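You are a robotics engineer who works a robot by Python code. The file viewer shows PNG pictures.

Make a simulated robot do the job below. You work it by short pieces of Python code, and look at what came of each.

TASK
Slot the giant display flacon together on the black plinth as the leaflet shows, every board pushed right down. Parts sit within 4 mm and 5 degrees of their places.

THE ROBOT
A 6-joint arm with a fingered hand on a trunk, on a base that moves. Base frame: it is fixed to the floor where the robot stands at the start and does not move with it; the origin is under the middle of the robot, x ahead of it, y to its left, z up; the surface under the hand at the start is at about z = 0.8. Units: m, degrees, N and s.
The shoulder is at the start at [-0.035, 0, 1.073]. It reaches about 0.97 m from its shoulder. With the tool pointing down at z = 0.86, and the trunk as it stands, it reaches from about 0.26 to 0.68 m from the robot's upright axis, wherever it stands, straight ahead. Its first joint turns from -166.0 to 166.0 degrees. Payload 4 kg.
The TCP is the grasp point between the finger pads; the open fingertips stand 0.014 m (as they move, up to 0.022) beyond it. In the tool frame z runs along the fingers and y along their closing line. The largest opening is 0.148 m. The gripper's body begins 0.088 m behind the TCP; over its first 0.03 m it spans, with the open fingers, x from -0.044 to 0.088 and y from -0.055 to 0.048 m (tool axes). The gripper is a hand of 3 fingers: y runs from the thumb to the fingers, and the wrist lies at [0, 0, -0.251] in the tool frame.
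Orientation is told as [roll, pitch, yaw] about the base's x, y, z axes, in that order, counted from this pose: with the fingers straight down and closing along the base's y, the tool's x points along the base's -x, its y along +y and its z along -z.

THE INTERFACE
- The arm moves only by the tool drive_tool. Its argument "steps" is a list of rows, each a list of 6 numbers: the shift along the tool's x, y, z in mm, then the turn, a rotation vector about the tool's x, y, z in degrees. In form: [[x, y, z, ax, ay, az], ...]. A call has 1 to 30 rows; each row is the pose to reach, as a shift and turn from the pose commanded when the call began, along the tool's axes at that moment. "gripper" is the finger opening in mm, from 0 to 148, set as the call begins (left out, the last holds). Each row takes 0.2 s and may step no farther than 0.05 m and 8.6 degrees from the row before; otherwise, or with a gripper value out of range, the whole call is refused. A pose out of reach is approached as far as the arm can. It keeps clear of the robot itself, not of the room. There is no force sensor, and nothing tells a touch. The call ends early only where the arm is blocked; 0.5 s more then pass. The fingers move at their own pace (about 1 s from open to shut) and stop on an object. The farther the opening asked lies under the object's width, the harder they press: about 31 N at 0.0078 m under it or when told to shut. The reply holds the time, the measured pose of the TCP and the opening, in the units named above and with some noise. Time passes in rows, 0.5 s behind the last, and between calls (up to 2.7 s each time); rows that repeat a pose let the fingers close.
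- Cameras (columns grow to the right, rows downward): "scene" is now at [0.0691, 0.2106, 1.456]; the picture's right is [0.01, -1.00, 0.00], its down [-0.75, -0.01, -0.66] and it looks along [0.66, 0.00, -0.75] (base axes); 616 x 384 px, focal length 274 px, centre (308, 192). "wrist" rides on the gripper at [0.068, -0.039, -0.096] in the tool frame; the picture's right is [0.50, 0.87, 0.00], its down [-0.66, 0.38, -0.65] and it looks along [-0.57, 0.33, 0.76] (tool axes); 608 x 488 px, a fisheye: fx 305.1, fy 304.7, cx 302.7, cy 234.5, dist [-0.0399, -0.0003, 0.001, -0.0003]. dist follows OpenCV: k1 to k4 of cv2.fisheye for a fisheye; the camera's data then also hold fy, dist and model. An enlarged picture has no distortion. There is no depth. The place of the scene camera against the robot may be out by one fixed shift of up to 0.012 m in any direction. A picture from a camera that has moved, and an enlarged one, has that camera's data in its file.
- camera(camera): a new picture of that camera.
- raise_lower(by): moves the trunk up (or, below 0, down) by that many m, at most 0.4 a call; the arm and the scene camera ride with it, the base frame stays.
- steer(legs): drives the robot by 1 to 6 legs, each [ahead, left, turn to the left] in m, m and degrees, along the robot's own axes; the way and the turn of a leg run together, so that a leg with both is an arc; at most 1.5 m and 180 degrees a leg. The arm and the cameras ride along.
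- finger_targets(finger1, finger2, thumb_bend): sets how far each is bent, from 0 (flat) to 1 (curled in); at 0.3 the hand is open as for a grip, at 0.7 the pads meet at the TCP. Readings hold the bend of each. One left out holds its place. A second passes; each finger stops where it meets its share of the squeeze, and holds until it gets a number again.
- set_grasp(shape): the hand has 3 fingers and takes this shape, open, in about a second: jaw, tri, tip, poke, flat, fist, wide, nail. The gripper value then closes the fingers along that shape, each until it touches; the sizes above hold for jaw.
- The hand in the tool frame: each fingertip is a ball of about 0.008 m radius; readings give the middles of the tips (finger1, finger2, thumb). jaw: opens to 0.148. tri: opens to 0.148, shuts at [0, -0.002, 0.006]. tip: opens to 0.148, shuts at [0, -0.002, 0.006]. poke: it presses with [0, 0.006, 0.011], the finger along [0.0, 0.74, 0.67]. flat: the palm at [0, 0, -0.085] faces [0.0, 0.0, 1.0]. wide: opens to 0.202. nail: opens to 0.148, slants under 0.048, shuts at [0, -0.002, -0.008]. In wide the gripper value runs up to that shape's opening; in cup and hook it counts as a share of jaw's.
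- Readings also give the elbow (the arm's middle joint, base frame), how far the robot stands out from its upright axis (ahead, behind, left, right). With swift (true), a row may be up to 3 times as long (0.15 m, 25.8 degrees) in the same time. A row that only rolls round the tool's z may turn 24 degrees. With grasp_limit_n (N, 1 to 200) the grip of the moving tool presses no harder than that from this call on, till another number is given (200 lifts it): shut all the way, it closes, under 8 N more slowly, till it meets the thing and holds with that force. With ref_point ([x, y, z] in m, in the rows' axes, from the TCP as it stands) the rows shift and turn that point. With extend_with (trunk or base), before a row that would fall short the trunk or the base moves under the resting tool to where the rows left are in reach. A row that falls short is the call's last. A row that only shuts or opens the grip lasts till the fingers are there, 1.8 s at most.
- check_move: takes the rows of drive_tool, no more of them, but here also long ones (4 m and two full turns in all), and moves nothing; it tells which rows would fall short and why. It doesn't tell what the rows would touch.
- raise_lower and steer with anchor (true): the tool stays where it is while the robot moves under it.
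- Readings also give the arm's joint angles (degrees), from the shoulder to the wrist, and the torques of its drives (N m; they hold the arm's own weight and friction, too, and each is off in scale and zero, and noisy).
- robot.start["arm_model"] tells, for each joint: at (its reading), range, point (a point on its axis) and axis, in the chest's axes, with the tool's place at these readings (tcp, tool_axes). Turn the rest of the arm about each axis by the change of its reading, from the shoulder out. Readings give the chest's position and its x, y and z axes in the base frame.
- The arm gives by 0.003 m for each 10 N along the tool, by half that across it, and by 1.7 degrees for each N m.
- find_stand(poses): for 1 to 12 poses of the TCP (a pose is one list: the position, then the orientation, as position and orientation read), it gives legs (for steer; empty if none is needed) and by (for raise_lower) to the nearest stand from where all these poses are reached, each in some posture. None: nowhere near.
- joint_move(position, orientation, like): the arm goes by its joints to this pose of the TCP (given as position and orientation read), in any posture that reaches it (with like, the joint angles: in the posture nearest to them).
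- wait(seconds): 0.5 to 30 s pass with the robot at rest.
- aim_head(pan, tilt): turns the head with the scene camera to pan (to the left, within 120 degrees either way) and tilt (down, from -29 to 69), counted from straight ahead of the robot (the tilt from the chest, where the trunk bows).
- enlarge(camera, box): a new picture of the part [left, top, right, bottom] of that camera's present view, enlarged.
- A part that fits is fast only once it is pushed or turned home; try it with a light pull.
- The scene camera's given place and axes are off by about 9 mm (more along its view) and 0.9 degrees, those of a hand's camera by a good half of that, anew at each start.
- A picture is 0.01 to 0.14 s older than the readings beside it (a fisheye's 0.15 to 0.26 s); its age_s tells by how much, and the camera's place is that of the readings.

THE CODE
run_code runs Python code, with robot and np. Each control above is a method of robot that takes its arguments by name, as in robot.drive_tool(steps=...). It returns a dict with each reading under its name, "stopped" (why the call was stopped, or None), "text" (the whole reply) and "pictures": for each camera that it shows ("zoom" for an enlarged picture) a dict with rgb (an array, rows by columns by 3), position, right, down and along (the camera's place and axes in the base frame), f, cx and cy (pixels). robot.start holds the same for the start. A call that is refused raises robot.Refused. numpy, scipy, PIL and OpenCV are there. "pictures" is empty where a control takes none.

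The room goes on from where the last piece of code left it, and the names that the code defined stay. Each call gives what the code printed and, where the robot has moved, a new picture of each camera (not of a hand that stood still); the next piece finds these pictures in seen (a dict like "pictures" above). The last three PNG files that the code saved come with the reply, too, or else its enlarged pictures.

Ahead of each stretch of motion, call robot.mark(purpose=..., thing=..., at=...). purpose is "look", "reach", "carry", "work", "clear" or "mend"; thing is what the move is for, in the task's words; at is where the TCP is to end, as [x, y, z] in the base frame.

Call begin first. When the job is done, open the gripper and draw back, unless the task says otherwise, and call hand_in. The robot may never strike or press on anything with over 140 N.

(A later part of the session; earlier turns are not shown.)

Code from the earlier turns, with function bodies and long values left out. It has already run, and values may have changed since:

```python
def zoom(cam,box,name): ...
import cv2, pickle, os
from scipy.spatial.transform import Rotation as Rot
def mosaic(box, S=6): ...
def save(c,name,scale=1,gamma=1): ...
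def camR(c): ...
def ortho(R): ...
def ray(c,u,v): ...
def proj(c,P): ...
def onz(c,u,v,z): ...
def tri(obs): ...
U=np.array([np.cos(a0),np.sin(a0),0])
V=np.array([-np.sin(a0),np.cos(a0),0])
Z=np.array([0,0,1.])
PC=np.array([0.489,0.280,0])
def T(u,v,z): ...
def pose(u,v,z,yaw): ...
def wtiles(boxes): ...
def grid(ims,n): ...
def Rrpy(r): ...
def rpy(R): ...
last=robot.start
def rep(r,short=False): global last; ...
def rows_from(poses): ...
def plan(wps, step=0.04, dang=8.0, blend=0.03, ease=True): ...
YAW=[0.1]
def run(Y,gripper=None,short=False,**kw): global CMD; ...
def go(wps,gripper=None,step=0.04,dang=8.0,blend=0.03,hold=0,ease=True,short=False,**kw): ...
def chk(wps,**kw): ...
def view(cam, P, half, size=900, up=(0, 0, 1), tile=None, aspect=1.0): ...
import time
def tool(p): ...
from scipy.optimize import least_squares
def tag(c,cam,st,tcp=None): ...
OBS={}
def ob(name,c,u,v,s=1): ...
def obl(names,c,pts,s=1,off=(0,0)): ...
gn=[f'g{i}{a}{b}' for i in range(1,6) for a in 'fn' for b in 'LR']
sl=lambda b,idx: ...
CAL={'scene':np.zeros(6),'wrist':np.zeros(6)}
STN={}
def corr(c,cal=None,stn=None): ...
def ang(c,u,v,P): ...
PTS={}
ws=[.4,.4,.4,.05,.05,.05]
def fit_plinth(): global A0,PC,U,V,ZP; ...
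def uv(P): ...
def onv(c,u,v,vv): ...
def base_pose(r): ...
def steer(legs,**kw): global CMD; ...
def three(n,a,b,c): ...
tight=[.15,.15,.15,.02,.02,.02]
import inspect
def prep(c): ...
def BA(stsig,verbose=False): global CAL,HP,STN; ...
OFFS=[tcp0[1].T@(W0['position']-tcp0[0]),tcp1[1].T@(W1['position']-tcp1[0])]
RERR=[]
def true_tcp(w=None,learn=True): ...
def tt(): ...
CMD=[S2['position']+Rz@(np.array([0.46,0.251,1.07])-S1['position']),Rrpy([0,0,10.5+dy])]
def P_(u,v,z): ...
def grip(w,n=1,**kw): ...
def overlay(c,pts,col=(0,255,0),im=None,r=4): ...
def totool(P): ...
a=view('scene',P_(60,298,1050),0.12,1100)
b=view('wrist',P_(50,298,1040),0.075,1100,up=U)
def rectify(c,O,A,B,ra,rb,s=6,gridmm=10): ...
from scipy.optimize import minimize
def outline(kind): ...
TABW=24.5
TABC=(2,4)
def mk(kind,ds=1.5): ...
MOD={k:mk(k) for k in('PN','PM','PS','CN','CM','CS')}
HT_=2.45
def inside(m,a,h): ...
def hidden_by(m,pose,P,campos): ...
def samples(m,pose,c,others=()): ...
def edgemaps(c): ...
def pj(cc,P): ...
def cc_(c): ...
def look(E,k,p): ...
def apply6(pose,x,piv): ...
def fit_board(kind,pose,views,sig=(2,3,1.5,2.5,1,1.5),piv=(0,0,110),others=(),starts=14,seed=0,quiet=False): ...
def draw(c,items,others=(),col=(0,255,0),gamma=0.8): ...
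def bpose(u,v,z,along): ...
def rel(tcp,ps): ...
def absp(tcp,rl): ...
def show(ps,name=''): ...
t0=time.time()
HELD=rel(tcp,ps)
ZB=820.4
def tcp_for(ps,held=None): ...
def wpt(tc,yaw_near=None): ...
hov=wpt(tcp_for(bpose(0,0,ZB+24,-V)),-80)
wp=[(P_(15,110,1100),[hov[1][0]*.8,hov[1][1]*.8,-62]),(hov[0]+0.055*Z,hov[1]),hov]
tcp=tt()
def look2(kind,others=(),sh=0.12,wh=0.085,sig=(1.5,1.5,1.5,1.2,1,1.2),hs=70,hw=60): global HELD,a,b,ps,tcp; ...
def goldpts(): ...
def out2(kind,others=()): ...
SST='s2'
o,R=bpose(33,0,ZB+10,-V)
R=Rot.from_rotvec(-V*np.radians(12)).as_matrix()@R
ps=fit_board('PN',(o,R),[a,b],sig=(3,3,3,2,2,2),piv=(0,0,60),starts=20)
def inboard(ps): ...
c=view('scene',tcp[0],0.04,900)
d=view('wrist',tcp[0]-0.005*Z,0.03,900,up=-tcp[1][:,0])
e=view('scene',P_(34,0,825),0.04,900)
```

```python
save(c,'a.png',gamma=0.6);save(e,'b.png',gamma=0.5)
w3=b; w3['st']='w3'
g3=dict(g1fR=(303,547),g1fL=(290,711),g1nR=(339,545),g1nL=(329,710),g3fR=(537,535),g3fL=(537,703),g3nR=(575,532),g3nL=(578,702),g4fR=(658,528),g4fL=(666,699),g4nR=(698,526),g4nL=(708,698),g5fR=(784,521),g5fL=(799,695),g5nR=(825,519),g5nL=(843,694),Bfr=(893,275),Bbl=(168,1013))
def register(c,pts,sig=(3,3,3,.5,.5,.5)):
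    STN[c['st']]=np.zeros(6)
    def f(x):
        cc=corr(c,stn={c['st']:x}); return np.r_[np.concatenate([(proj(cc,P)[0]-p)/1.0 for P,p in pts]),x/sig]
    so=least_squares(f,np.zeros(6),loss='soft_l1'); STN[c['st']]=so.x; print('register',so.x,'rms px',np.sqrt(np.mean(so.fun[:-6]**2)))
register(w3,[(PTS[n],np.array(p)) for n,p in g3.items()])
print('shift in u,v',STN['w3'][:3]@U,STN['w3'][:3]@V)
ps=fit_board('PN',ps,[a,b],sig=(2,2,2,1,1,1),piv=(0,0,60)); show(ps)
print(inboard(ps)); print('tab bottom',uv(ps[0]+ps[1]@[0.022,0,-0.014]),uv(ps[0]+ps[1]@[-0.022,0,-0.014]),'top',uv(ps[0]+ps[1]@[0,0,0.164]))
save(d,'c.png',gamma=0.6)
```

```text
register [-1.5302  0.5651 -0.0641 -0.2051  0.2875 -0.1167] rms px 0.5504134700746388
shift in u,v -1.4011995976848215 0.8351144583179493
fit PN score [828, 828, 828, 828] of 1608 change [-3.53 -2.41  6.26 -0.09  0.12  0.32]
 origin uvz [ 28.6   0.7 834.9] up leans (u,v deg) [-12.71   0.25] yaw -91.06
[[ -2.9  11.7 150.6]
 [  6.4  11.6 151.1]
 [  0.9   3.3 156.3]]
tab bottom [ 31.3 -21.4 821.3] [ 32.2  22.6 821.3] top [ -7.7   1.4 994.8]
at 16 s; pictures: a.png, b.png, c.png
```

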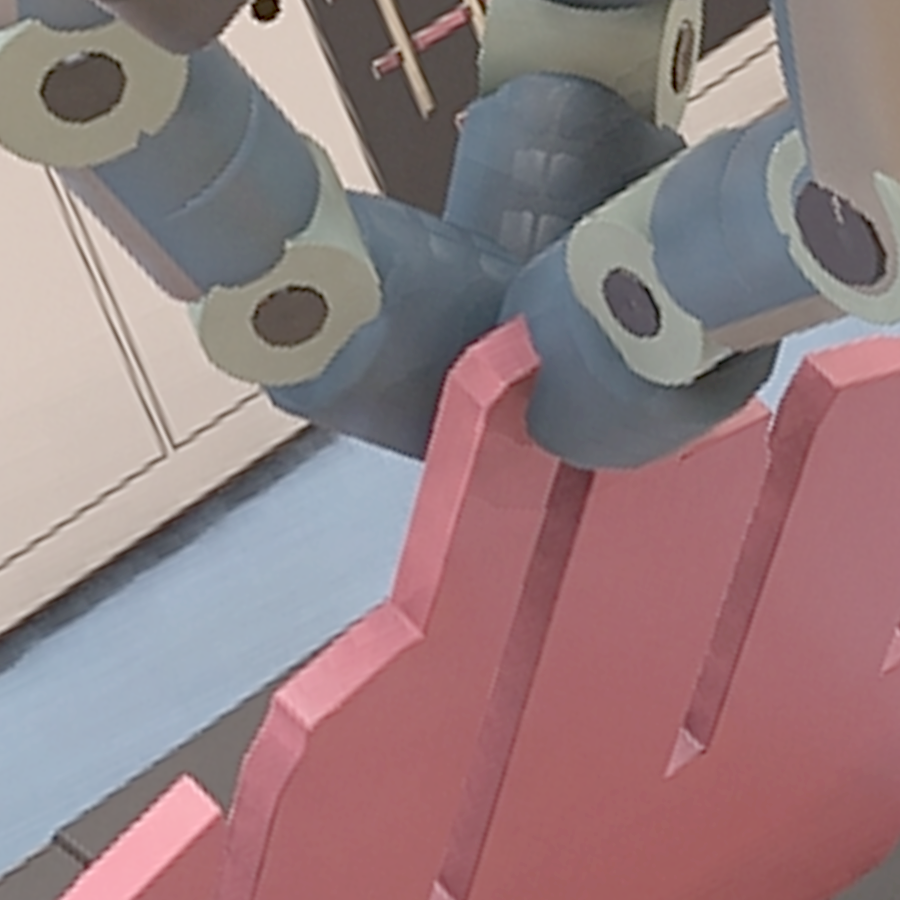

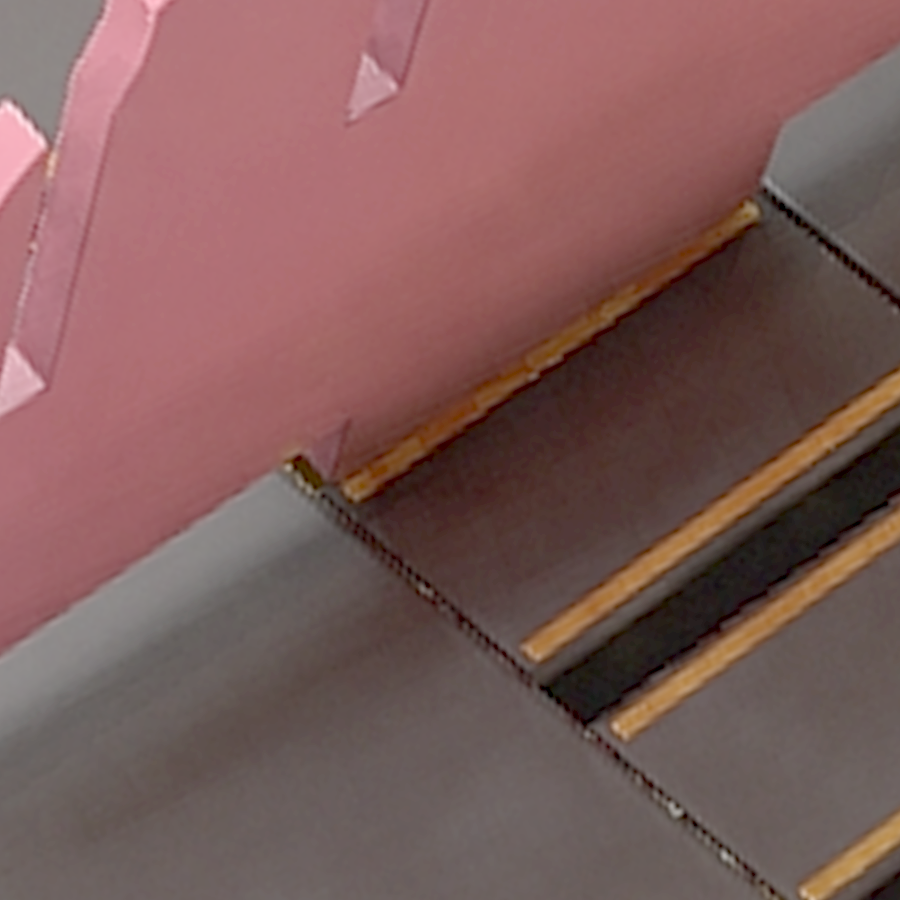

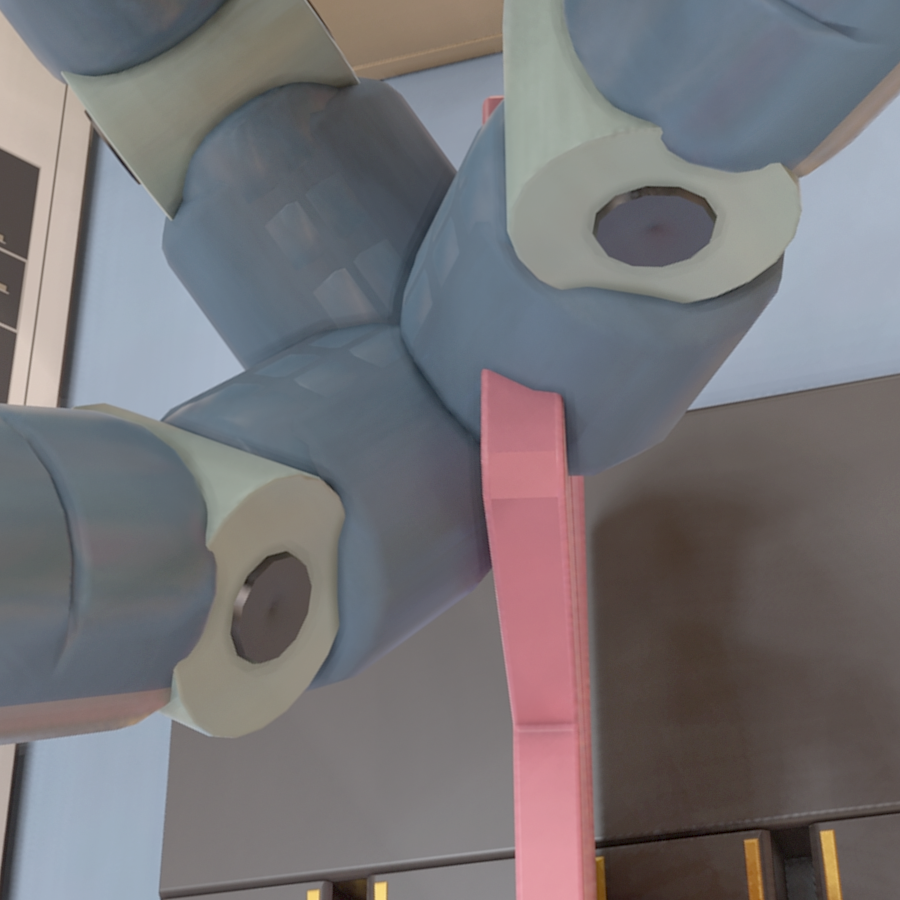

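```python
e_=np.r_[rpy(CMD[1])[:2],YAW[0]]
Y=[np.r_[P_(6.5,0.6,976),e_],np.r_[P_(5.5,0.4,982),e_],np.r_[P_(6,0.2,985),e_]]
for an in np.linspace(-12,1.8,9)[1:]:
    du=174.3*(np.sin(np.radians(an))-np.sin(np.radians(-12))); dz=174.3*(np.cos(np.radians(an))-np.cos(np.radians(12)))
    Y.append(np.r_[P_(4.2+du,-0.3,985+dz),e_])
robot.mark(purpose='mend',thing='pink neck board',at=list(map(float,Y[-1][:3])))
r=run(np.array(Y)); tcp=tt()
a=view('scene',P_(33,0,900),0.12,1100); b=view('wrist',P_(33,0,860),0.11,1100,up=-tcp[1][:,0]); a['st']='s2'; b['st']=None
save(overlay(a,goldpts(),(0,255,255)),'a.png',gamma=0.8);save(overlay(b,goldpts(),(0,255,255)),'b.png',gamma=0.8)
```

```text
t 18.8 stopped None pos [0.5198, 0.2893, 0.9959] ori [-4.0, -0.2, -79.9] | cmd [0.5221 0.2909 0.9887] [ -3.39  -0.18 -79.66] d(mm) [-2.3 -1.6  7.2]
  grip 0.0072 bend [0.71, 0.71, 0.67] tips [[0.0034, 0.002, 0.0051], [-0.0046, 0.002, 0.0053], [-0.0001, -0.0067, 0.002]]
  q [5.1, 22.0, 0.0, 85.9, -0.4, 66.3, -15.1] tau [-1.02, -10.98, -0.8, -2.55, -0.27, -1.23, 0.1] base [0.0204, 0.3391, -0.1] chest [-0.0438, 0.3406, 1.0786]
true tcp uvz [ 43.5  -1.4 995. ] rpy [ -3.89  -0.2  -79.84] | minus cmd (u,v,z mm) [-2.4 -1.1  6.3] [-0.11  0.5  -0.18]
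at 19 s; pictures: scene, wrist, a.png, b.png
```

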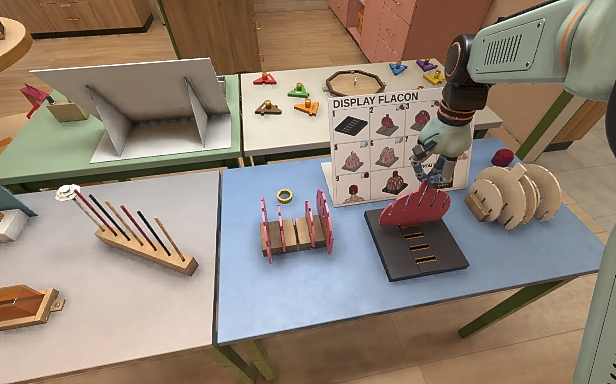

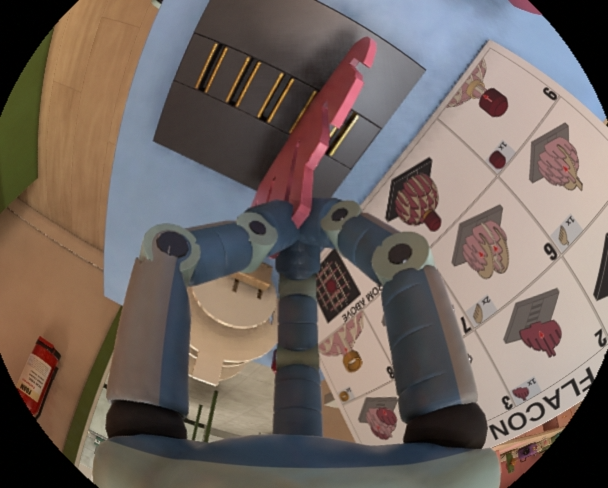

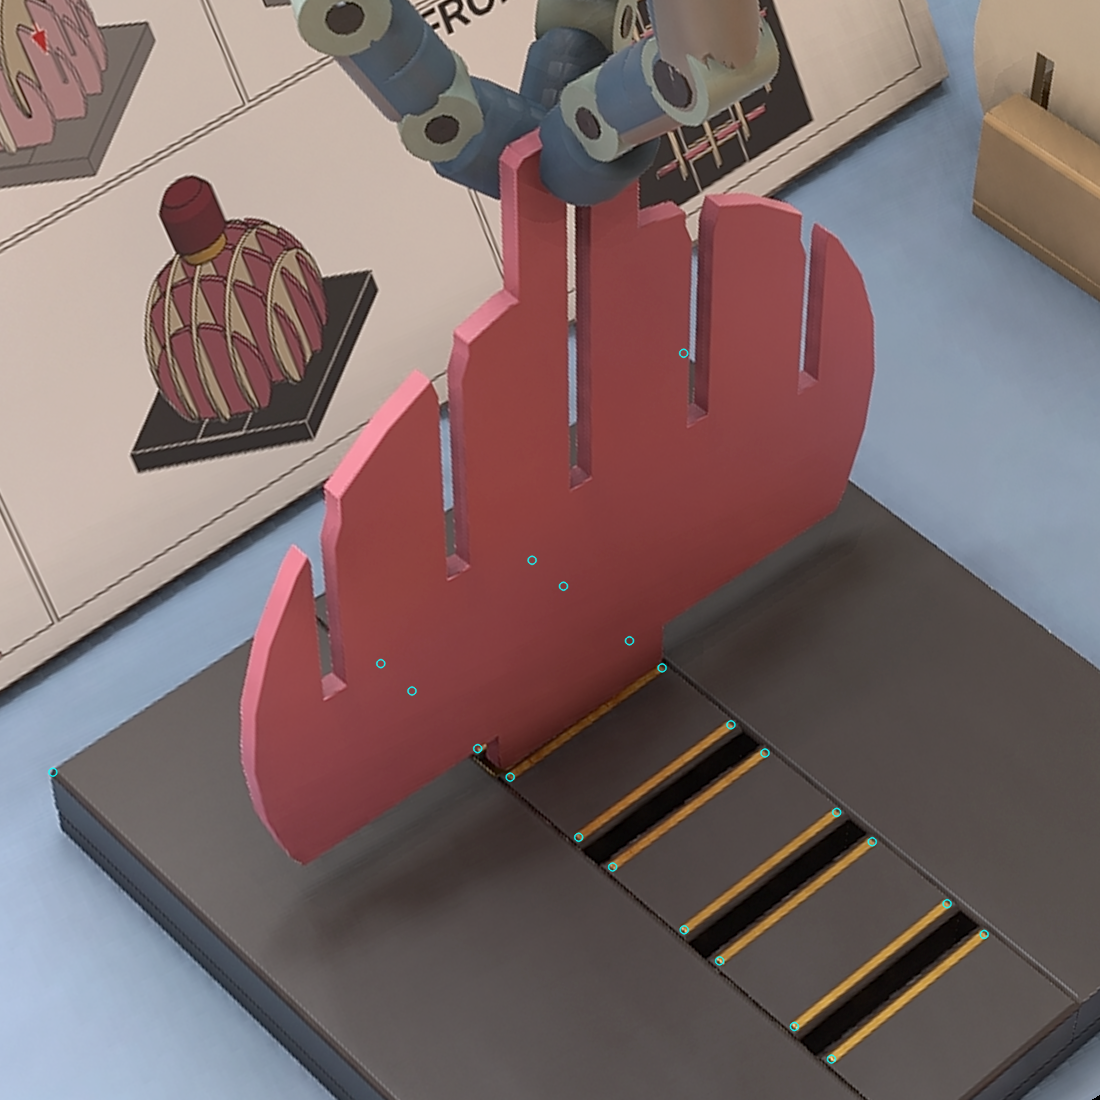

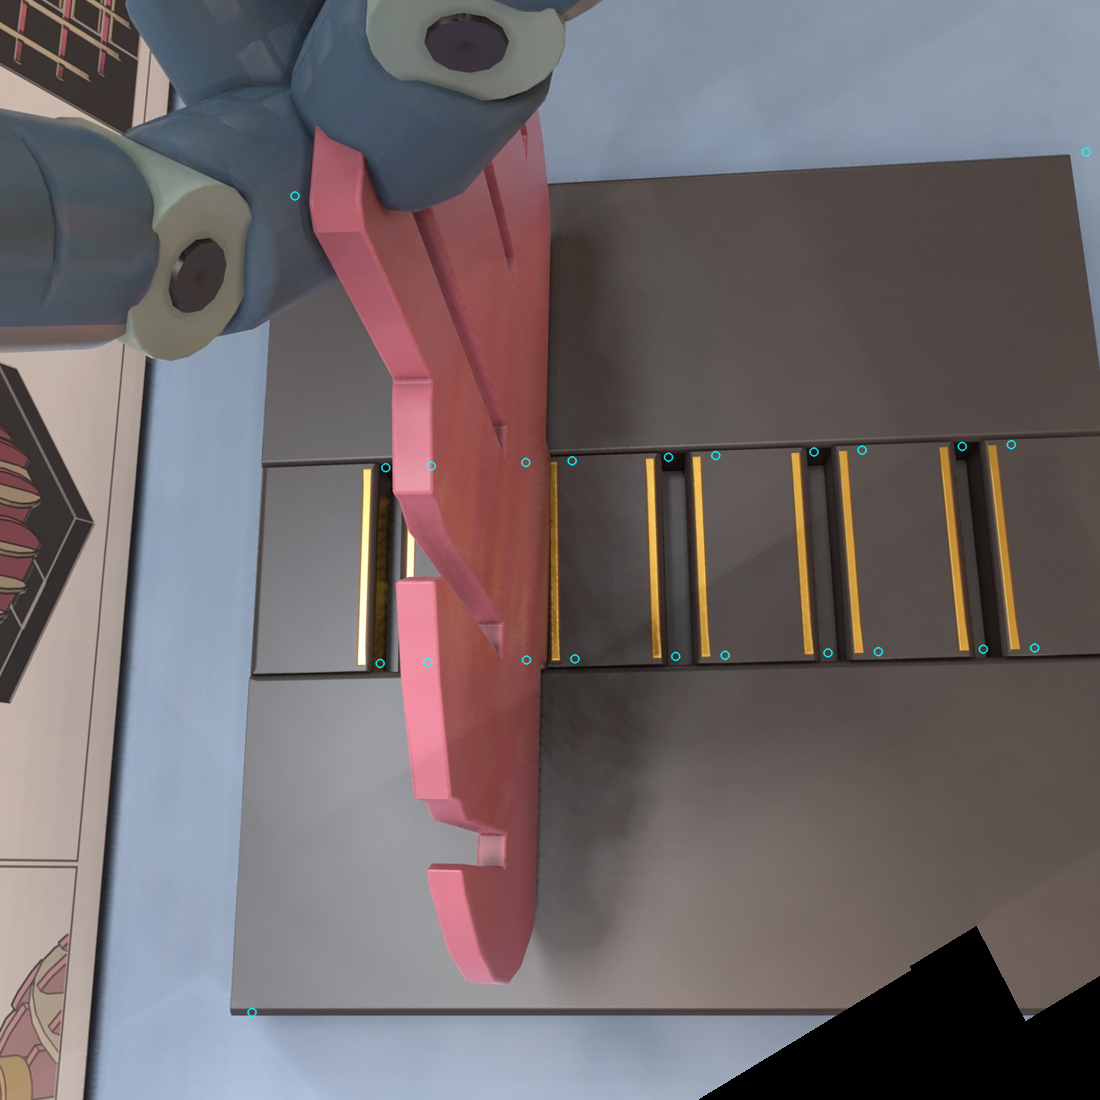

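```python
w4=b; w4['st']='w4'; s4=a; s4['st']='s4'
g4=dict(g1fR=(368,469),g1fL=(362,664),g2nR=(554,463),g2nL=(556,660),g3fR=(650,459),g3fL=(657,657),g3nR=(697,457),g3nL=(706,656),g4fR=(796,453),g4fL=(809,654),g4nR=(843,451),g4nL=(859,652),g5fR=(944,447),g5fL=(964,650),g5nR=(993,445),g5nL=(1015,649),Bfr=(1070,156),Bbl=(232,1013))
for n,p_ in g3.items(): ob(n,w3,*p_)
for n,p_ in g4.items(): ob(n,w4,*p_)
CAL0={k:v.copy() for k,v in CAL.items()}; PTS0=dict(PTS); STN0=dict(STN); PC0=PC.copy()
STS={'w0':ws,'w1':ws,'w2':ws,'s2':tight,'w3':[.8,.8,.8,.15,.15,.15],'w4':ws}
BA(STS); fit_plinth()
print(np.mean(OFFS,0),np.std(OFFS,0)); print(np.array(RERR))
```

```text
cost 109.4963263334103 n 1321
scene [-6.0374 12.0592 22.4969 -0.2324  0.1075 -0.1793] [0.503  2.2304 2.4605 0.0653 0.0439 0.0343]
wrist [ 2.2736 -5.6819 -2.155   0.6554 -0.1892 -0.1604] [0.3593 2.1465 2.4554 0.068  0.0619 0.0552]
hand [ -3.6342   8.6925 -18.1206 -15.5116   9.3543 -49.9314] [2.  2.  1.3 1.9 1.  0.7 1.  1.1 0.4 0.4]
w0 [ 0.5901  0.6316 -0.0926  0.1374 -0.0127 -0.1731]
w1 [-0.035  -0.4761 -0.7738 -0.0489  0.0003  0.0524]
w2 [-0.0503 -0.2327  0.4491 -0.0105 -0.0047  0.0249]
s2 [ 0.0618  0.1117 -0.0342  0.0161 -0.0134  0.0262]
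w3 [-0.2117  0.4377 -0.1269  0.0025  0.0551 -0.0867]
w4 [-1.4061  0.0137 -0.094   0.0047  0.0547 -0.0027]
plinth [0.4788 0.2824 0.8173] 10.62078453386289 scale 1.000746444301255
[ 0.0678 -0.0392 -0.0962] [0.0007 0.001  0.0008]
[[ 0.0602  0.0588 -0.0013]
 [ 0.0214  0.0497  0.0207]
 [ 0.0589  0.1643 -0.0387]
 [-0.0134 -0.0081 -0.0264]
 [ 0.0363  0.0261  0.0671]
 [ 0.1058 -0.0003  0.0584]]
at 19 s; pictures: none, as the robot has not moved
```

```python
src=inspect.getsource(BA) if False else None
ZPRI=[0.8204,0.0007]
_ls=least_squares
def BA2(stsig):
    # as BA, with a prior on the plinth's height (through a wrapper on the residuals)
    global least_squares
    def wrap(res,x0,**k):
        names=[n for n in OBS if len({o[0]['st'] for o in OBS[n]})>1]; ii=[names.index(n) for n in gn]
        def f(x): return np.r_[res(x),(res(x,True)[0][ii,2].mean()-ZPRI[0])/ZPRI[1]]
        return _ls(f,x0,**k)
    least_squares=wrap
    try: BA(stsig)
    finally: least_squares=_ls
STS['w4']=[1.2,.5,.5,.05,.05,.05]
BA2(STS); fit_plinth(); ZB=ZP*1000-0.2
for n in ['PNm3fL','PNm3nR','PM1m3fL','PM1m3nR','PM2m3fL','PM2m3nR','PS1m3fL','PS1m3nR','PS2m3fL','PS2m3nR','PM2bn','CNtu','cap','ring']: print(n,uv(PTS[n]))
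s4['st']='s2'
ps=fit_board('PN',bpose(32,0,ZB+14,-V),[s4,w4],sig=(2,2,2,1.5,1,1),piv=(0,0,60)); show(ps)
print(inboard(ps)); print('tab bottom',uv(ps[0]+ps[1]@[0.022,0,-0.014]),uv(ps[0]+ps[1]@[-0.022,0,-0.014]),'top',uv(ps[0]+ps[1]@[0,0,0.164]))
out2('PN'); print('cmd',uv(CMD[0])); tt()
save(rectify(s4,ps[0]-ps[1][:,1]*0.00245,ps[1][:,0],ps[1][:,2],(-45,45),(-25,15),12,5),'c.png')
```

```text
cost 104.06557929710303 n 1322
scene [-6.1226 10.0856 20.0102 -0.2626  0.0994 -0.1778] [0.5021 0.897  0.7769 0.0656 0.0439 0.0343]
wrist [ 2.545  -3.784  -4.4131  0.6592 -0.1612 -0.1457] [0.3564 0.603  0.6368 0.0688 0.0619 0.0549]
hand [ -3.5683   8.626  -20.7866 -15.4248   9.1888 -52.6332] [1.8 1.5 1.  1.7 1.  0.8 1.1 0.9 0.3 0.2]
w0 [ 0.5196  0.6106 -0.1285  0.1245 -0.0086 -0.1598]
w1 [-0.1557 -0.5185 -0.6952 -0.0623  0.0071  0.0488]
w2 [-0.1642 -0.3197  0.507  -0.0176  0.0031  0.022 ]
s2 [ 0.0525  0.1126 -0.0249  0.0146 -0.0132  0.0237]
w3 [-0.8428  0.2989 -0.0383 -0.0089  0.1209 -0.096 ]
w4 [-2.6413 -0.1323 -0.0495 -0.0076  0.0143  0.0062]
plinth [0.4782 0.2826 0.8203] 10.623072353549961 scale 1.0005145208371526
PNm3fL [ 65.2 302.9 981.3]
PNm3nR [ 54.9 298.2 981.2]
PM1m3fL [ 65.1 374.7 940.1]
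PM1m3nR [ 54.8 370.  940.1]
PM2m3fL [ 65.3 230.8 940. ]
PM2m3nR [ 54.8 226.1 940.4]
PS1m3fL [ 65.2 338.9 915.4]
PS1m3nR [ 55.1 334.  915.6]
PS2m3fL [ 65.3 266.9 915.5]
PS2m3nR [ 55.  262.  915.8]
PM2bn [-13.2 225.5 818.9]
CNtu [  45.9 -262.1  968.5]
cap [ 230.  -420.5  843.7]
ring [204.1 313.3 812.4]
fit PN score [785, 785, 785, 785] of 1765 change [-1.75  0.31  3.19 -0.71 -0.52 -1.39]
 origin uvz [ 31.6   1.2 837.3] up leans (u,v deg) [0.72 0.51] yaw -91.39
[[ -0.1  10.5 152.6]
 [  7.9  10.6 152.4]
 [  3.6   2.  156.2]]
tab bottom [ 30.8 -20.9 823.5] [ 31.9  23.1 823.1] top [  33.6    2.7 1001.3]
cmd [ 44.6   0.1 988.7]
true tcp uvz [ 42.3  -1.  995.1] rpy [ -3.89  -0.2  -79.84] | minus cmd (u,v,z mm) [-2.3 -1.1  6.4] [-0.11  0.5  -0.18]
at 19 s; pictures: a.png, b.png, c.png
```

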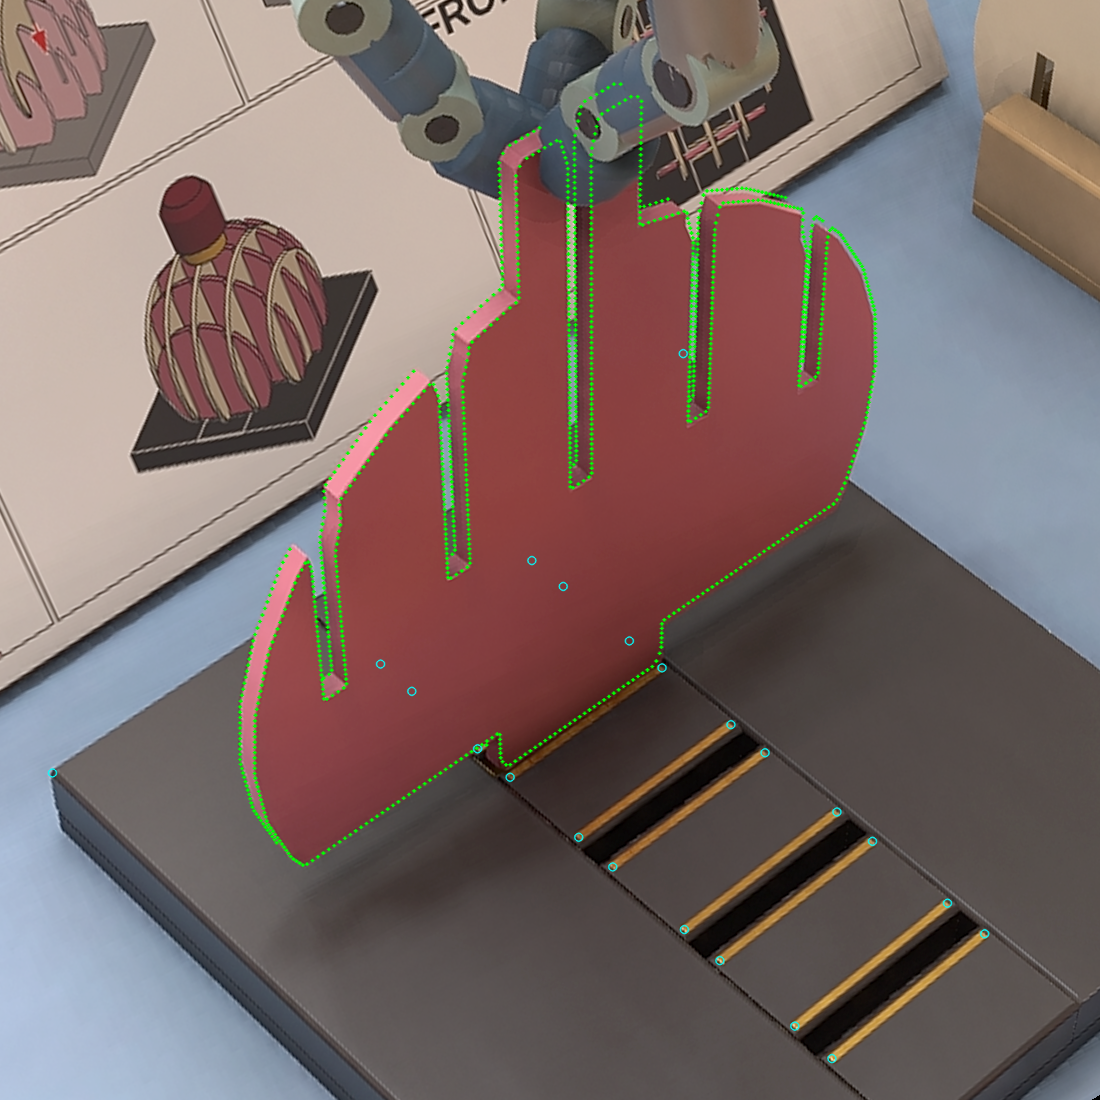

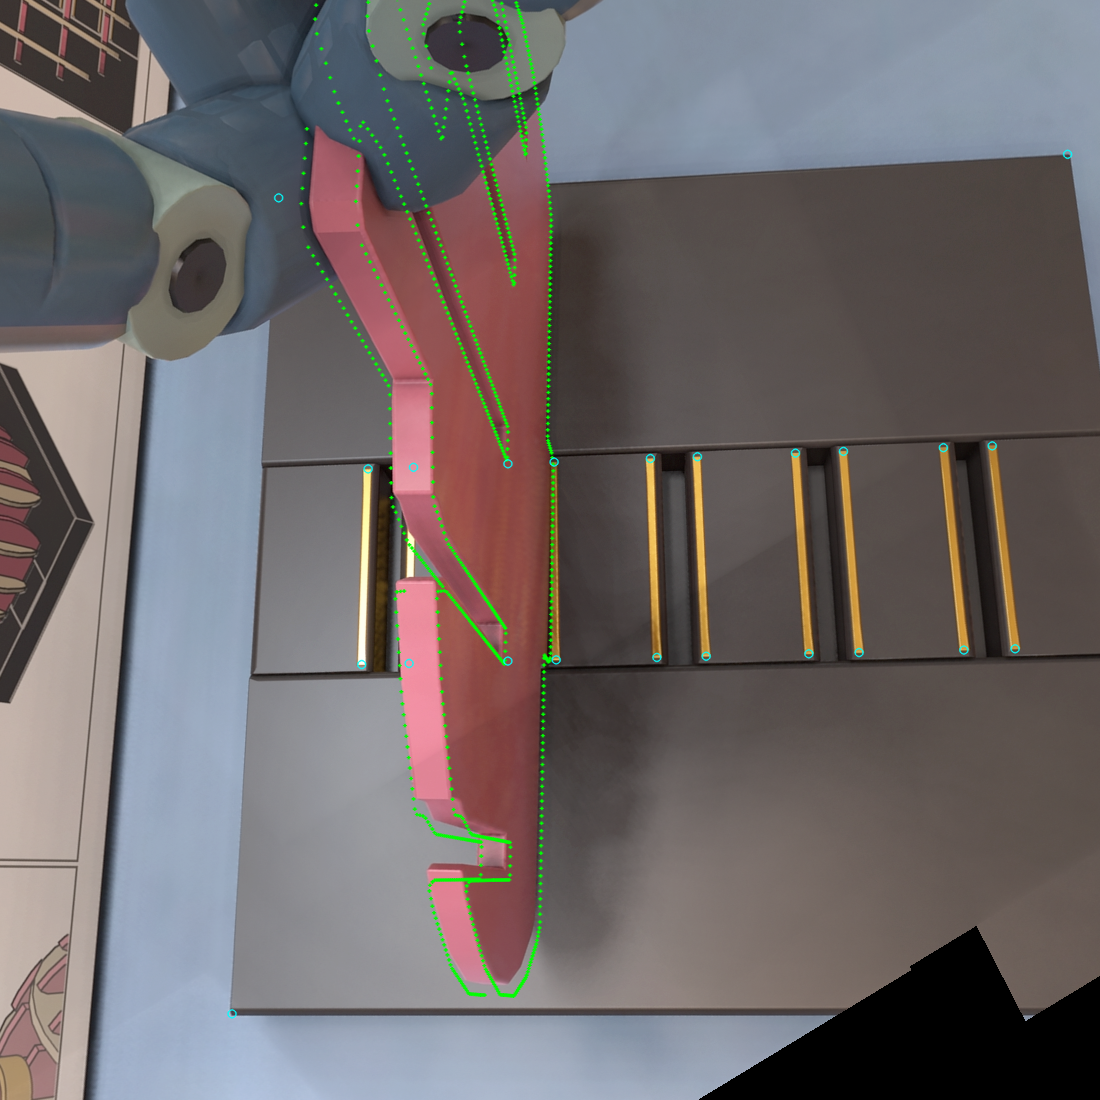

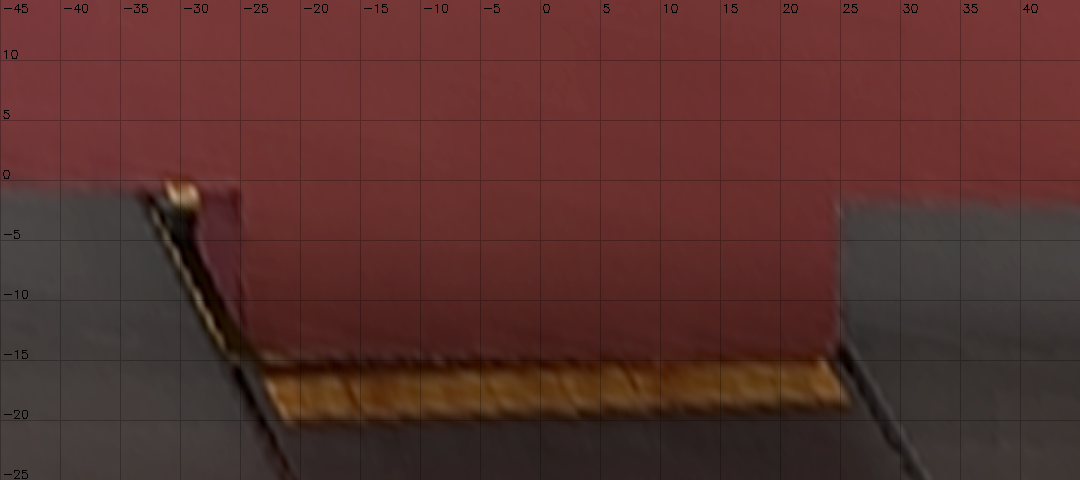

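```python
b2=view('wrist',P_(33,0,860),0.11,1100,up=-tcp[1][:,0]); b2['st']=None
print(b2['position'],w4['position'],b2['R0']-w4['R0'])
a2=view('scene',P_(33,0,900),0.12,1100); a2['st']='s2'; print(a2['position'],s4['position'])
save(overlay(b2,goldpts(),(0,255,255)),'b.png',gamma=0.8)
print(robot.camera(camera='wrist')['text'],{k:v for k,v in robot.camera(camera='wrist').items() if k!='pictures'})
```

```text
[0.4758 0.3508 1.0934] [0.4758 0.3508 1.0934] [[0. 0. 0.]
 [0. 0. 0.]
 [0. 0. 0.]]
[0.0903 0.5509 1.456 ] [0.0903 0.5509 1.456 ]
taken {'stopped': None, 'text': 'taken', 'taken': ''}
at 19 s; pictures: b.png
```

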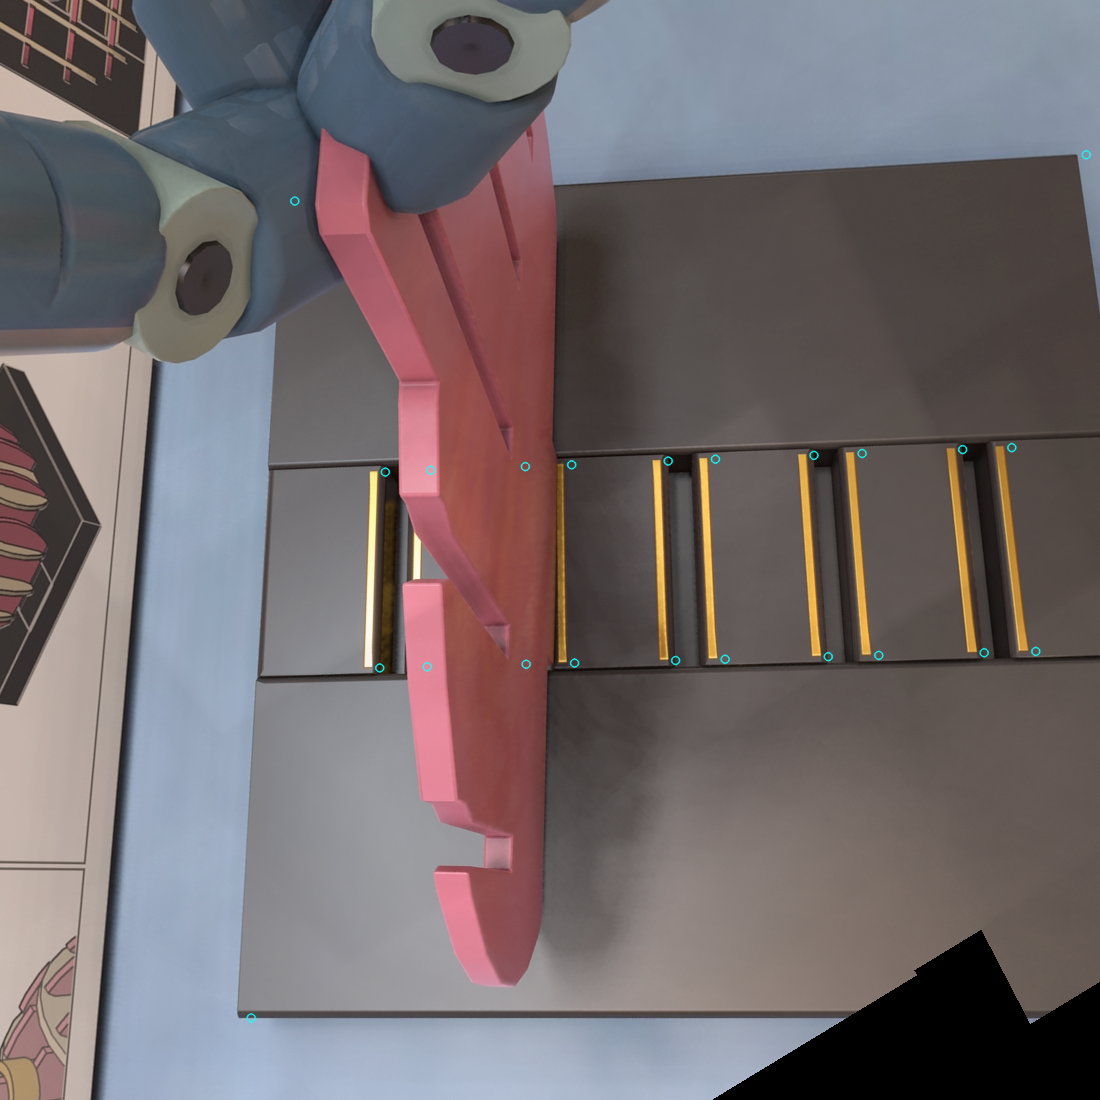

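```python
_samples0=samples
def samples(m,pose,c,others=()):
    Q,Tn=_samples0(m,pose,c,others); O=m['O']; o,R=pose; cl=(c['position']-o)@R*1000
    t0=O-np.roll(O,1,0); t1=np.roll(O,-1,0)-O; t0=t0/(np.linalg.norm(t0,axis=1)[:,None]+1e-9); t1=t1/(np.linalg.norm(t1,axis=1)[:,None]+1e-9)
    k=(t0*t1).sum(1)<0.8; n0=np.c_[t0[:,1],-t0[:,0]]; n1=np.c_[t1[:,1],-t1[:,0]]; nn=n0+n1; nn/=np.linalg.norm(nn,axis=1)[:,None]+1e-9
    dv=cl[[0,2]]-O; k&=((dv*n0).sum(1)>0)|((dv*n1).sum(1)>0); X=[]
    for y in np.linspace(-1.6,1.6,7):
        q=np.c_[O[:,0],np.full(len(O),y),O[:,1]][k]; qo=q+np.c_[nn[k,0],np.zeros(k.sum()),nn[k,1]]*0.5
        d=cl-qo; d/=np.linalg.norm(d,axis=1)[:,None]; vis=np.ones(len(q),bool)
        for s in np.r_[np.arange(1,10,1.),np.arange(10,160,3.)]:
            Xx=qo+d*s; vis&=~(inside(m,Xx[:,0],Xx[:,2])&(np.abs(Xx[:,1])<HT_))
        for mo,po in others: vis&=~hidden_by(mo,po,o+q@R.T/1000,c['position'])
        X.append(q[vis])
    X=np.vstack(X); return np.vstack([Q,X/1000]),np.vstack([Tn,np.tile([0,1.,0],(len(X),1))])
def strips(c):
    # ends of the gold strips that are fully seen
    im=c['rgb'].astype(int); g=(im[...,0]-im[...,2]).astype(np.float32); cc=cc_(c); out=[]
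    hsv=cv2.cvtColor(c['rgb'],cv2.COLOR_RGB2HSV); bright=im[...,0]
    m=(((hsv[...,0]>=8)&(hsv[...,0]<=35)&(hsv[...,1]>110)&(bright>75))|((bright>235)&(im[...,1]>215))).astype(np.uint8)
    n,lab,st,ce=cv2.connectedComponentsWithStats(m); comps=[]
    for k in range(1,n):
        if not 120<st[k,4]<8000: continue
        yy,xx=np.nonzero(lab==k); P=np.c_[xx,yy]+.5; mu=P.mean(0); w,v=np.linalg.eigh(np.cov(P.T)); comps.append((mu,v[:,1],np.sqrt(12*w[1]),np.sqrt(12*w[0])))
    cand=[]
    for i in range(1,6):
        for s,f_ in((5.55,'f'),(-5.55,'n')):
            E=np.array([P_((3-i)*34+s,v,ZB+.2) for v in(23.95,-23.95)]); e=pj(cc,E); L=np.linalg.norm(e[0]-e[1]); t=(e[0]-e[1])/L
            for mu,d,l,wd in comps:
                if abs(l/L-1)<0.035 and abs(d@t)>0.998 and wd<0.075*L and np.linalg.norm(mu-e.mean(0))<0.115*L:
                    d=d*np.sign(d@t); cand.append((E,np.array([mu+d*l/2,mu-d*l/2]),mu-e.mean(0)))
    if not cand: return []
    off=np.array([k[2] for k in cand]); cnt=[(np.linalg.norm(off-o_,axis=1)<4).sum() for o_ in off]; o_=off[np.argmax(cnt)]
    return [(E[j],e[j]) for E,e,d in cand if np.linalg.norm(d-o_)<5 for j in(0,1)]
NST=[10]
def reg(c,sig=None):
    NST[0]+=1; old=STN.get(c.get('st'),np.zeros(6)).copy(); c['st']=f'x{NST[0]}'; STN[c['st']]=old
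    pts=strips(c); sig=np.array(((1.2,1.2,.8,.15,.15,.12) if c['cam']=='wrist' else (.5,.5,.5,.06,.06,.06)) if sig is None else sig)
    if len(pts)<4: print(c['cam'],'not registered',len(pts)); return pts
    def f(x):
        cc=corr(c,stn={c['st']:x}); return np.r_[(proj(cc,np.array([p[0] for p in pts]))-np.array([p[1] for p in pts])).ravel()/0.8,(x-old)/sig]
    so=least_squares(f,old,loss='soft_l1'); before=f(old)[:-6].reshape(-1,2).mean(0)*.8; STN[c['st']]=so.x
    print(c['cam'],'strips',len(pts)//2,'offset px',np.round(before,1),'->',np.round(so.x,2),'rms',round(.8*np.sqrt(np.mean(so.fun[:-6]**2)),2)); return pts
a,b=a2,b2; reg(a);reg(b)
for v0,z0 in((0,14),(-2,12.5)):
    ps=fit_board('PN',bpose(32.5,v0,ZB+z0,-V),[a,b],sig=(1.5,1.5,2,1.5,1,1),piv=(0,0,60)); show(ps)
for vw in (a,b): show(fit_board('PN',ps,[vw],sig=(1.5,1.5,2,1.5,1,1),piv=(0,0,60)))
print(inboard(ps)); print('tab bottom',uv(ps[0]+ps[1]@[0.022,0,-0.014]),uv(ps[0]+ps[1]@[-0.022,0,-0.014]),'top',uv(ps[0]+ps[1]@[0,0,0.164]))
out2('PN')
```

```text
scene strips 6 offset px [ 0.4 -0.2] -> [ 0.27 -0.31 -0.3   0.02 -0.    0.04] rms 0.81
wrist strips 6 offset px [12.   0.3] -> [-1.65 -0.82 -1.1   0.04  0.23  0.01] rms 0.61
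fit PN score [856, 855, 855, 855] of 1965 change [-1.7  -0.12  2.17 -0.92 -0.08 -1.43]
 origin uvz [ 31.4   1.6 836.3] up leans (u,v deg) [0.92 0.07] yaw -91.43
fit PN score [849, 849, 849, 849] of 1965 change [-3.7  -0.13  3.67 -0.93 -0.09 -1.43]
 origin uvz [ 31.4   1.6 836.3] up leans (u,v deg) [0.93 0.08] yaw -91.43
fit PN score [781, 780, 780, 780] of 1182 change [ 1.86  2.03 -2.86 -0.38  0.06 -0.23]
 origin uvz [ 32.9  -0.2 833.4] up leans (u,v deg) [1.3  0.01] yaw -91.67
fit PN score [370, 370, 370, 370] of 781 change [ 2.26  0.86 -4.12  0.18  0.39 -0.29]
 origin uvz [ 32.3  -0.3 832.2] up leans (u,v deg) [ 0.74 -0.31] yaw -91.73
[[ -0.8  10.  153.7]
 [  7.2  10.1 153.5]
 [  2.8   1.6 157.3]]
tab bottom [ 30.6 -20.4 822.4] [ 31.7  23.6 822.3] top [  34.1    1.8 1000.3]
at 19 s; pictures: a.png, b.png
```

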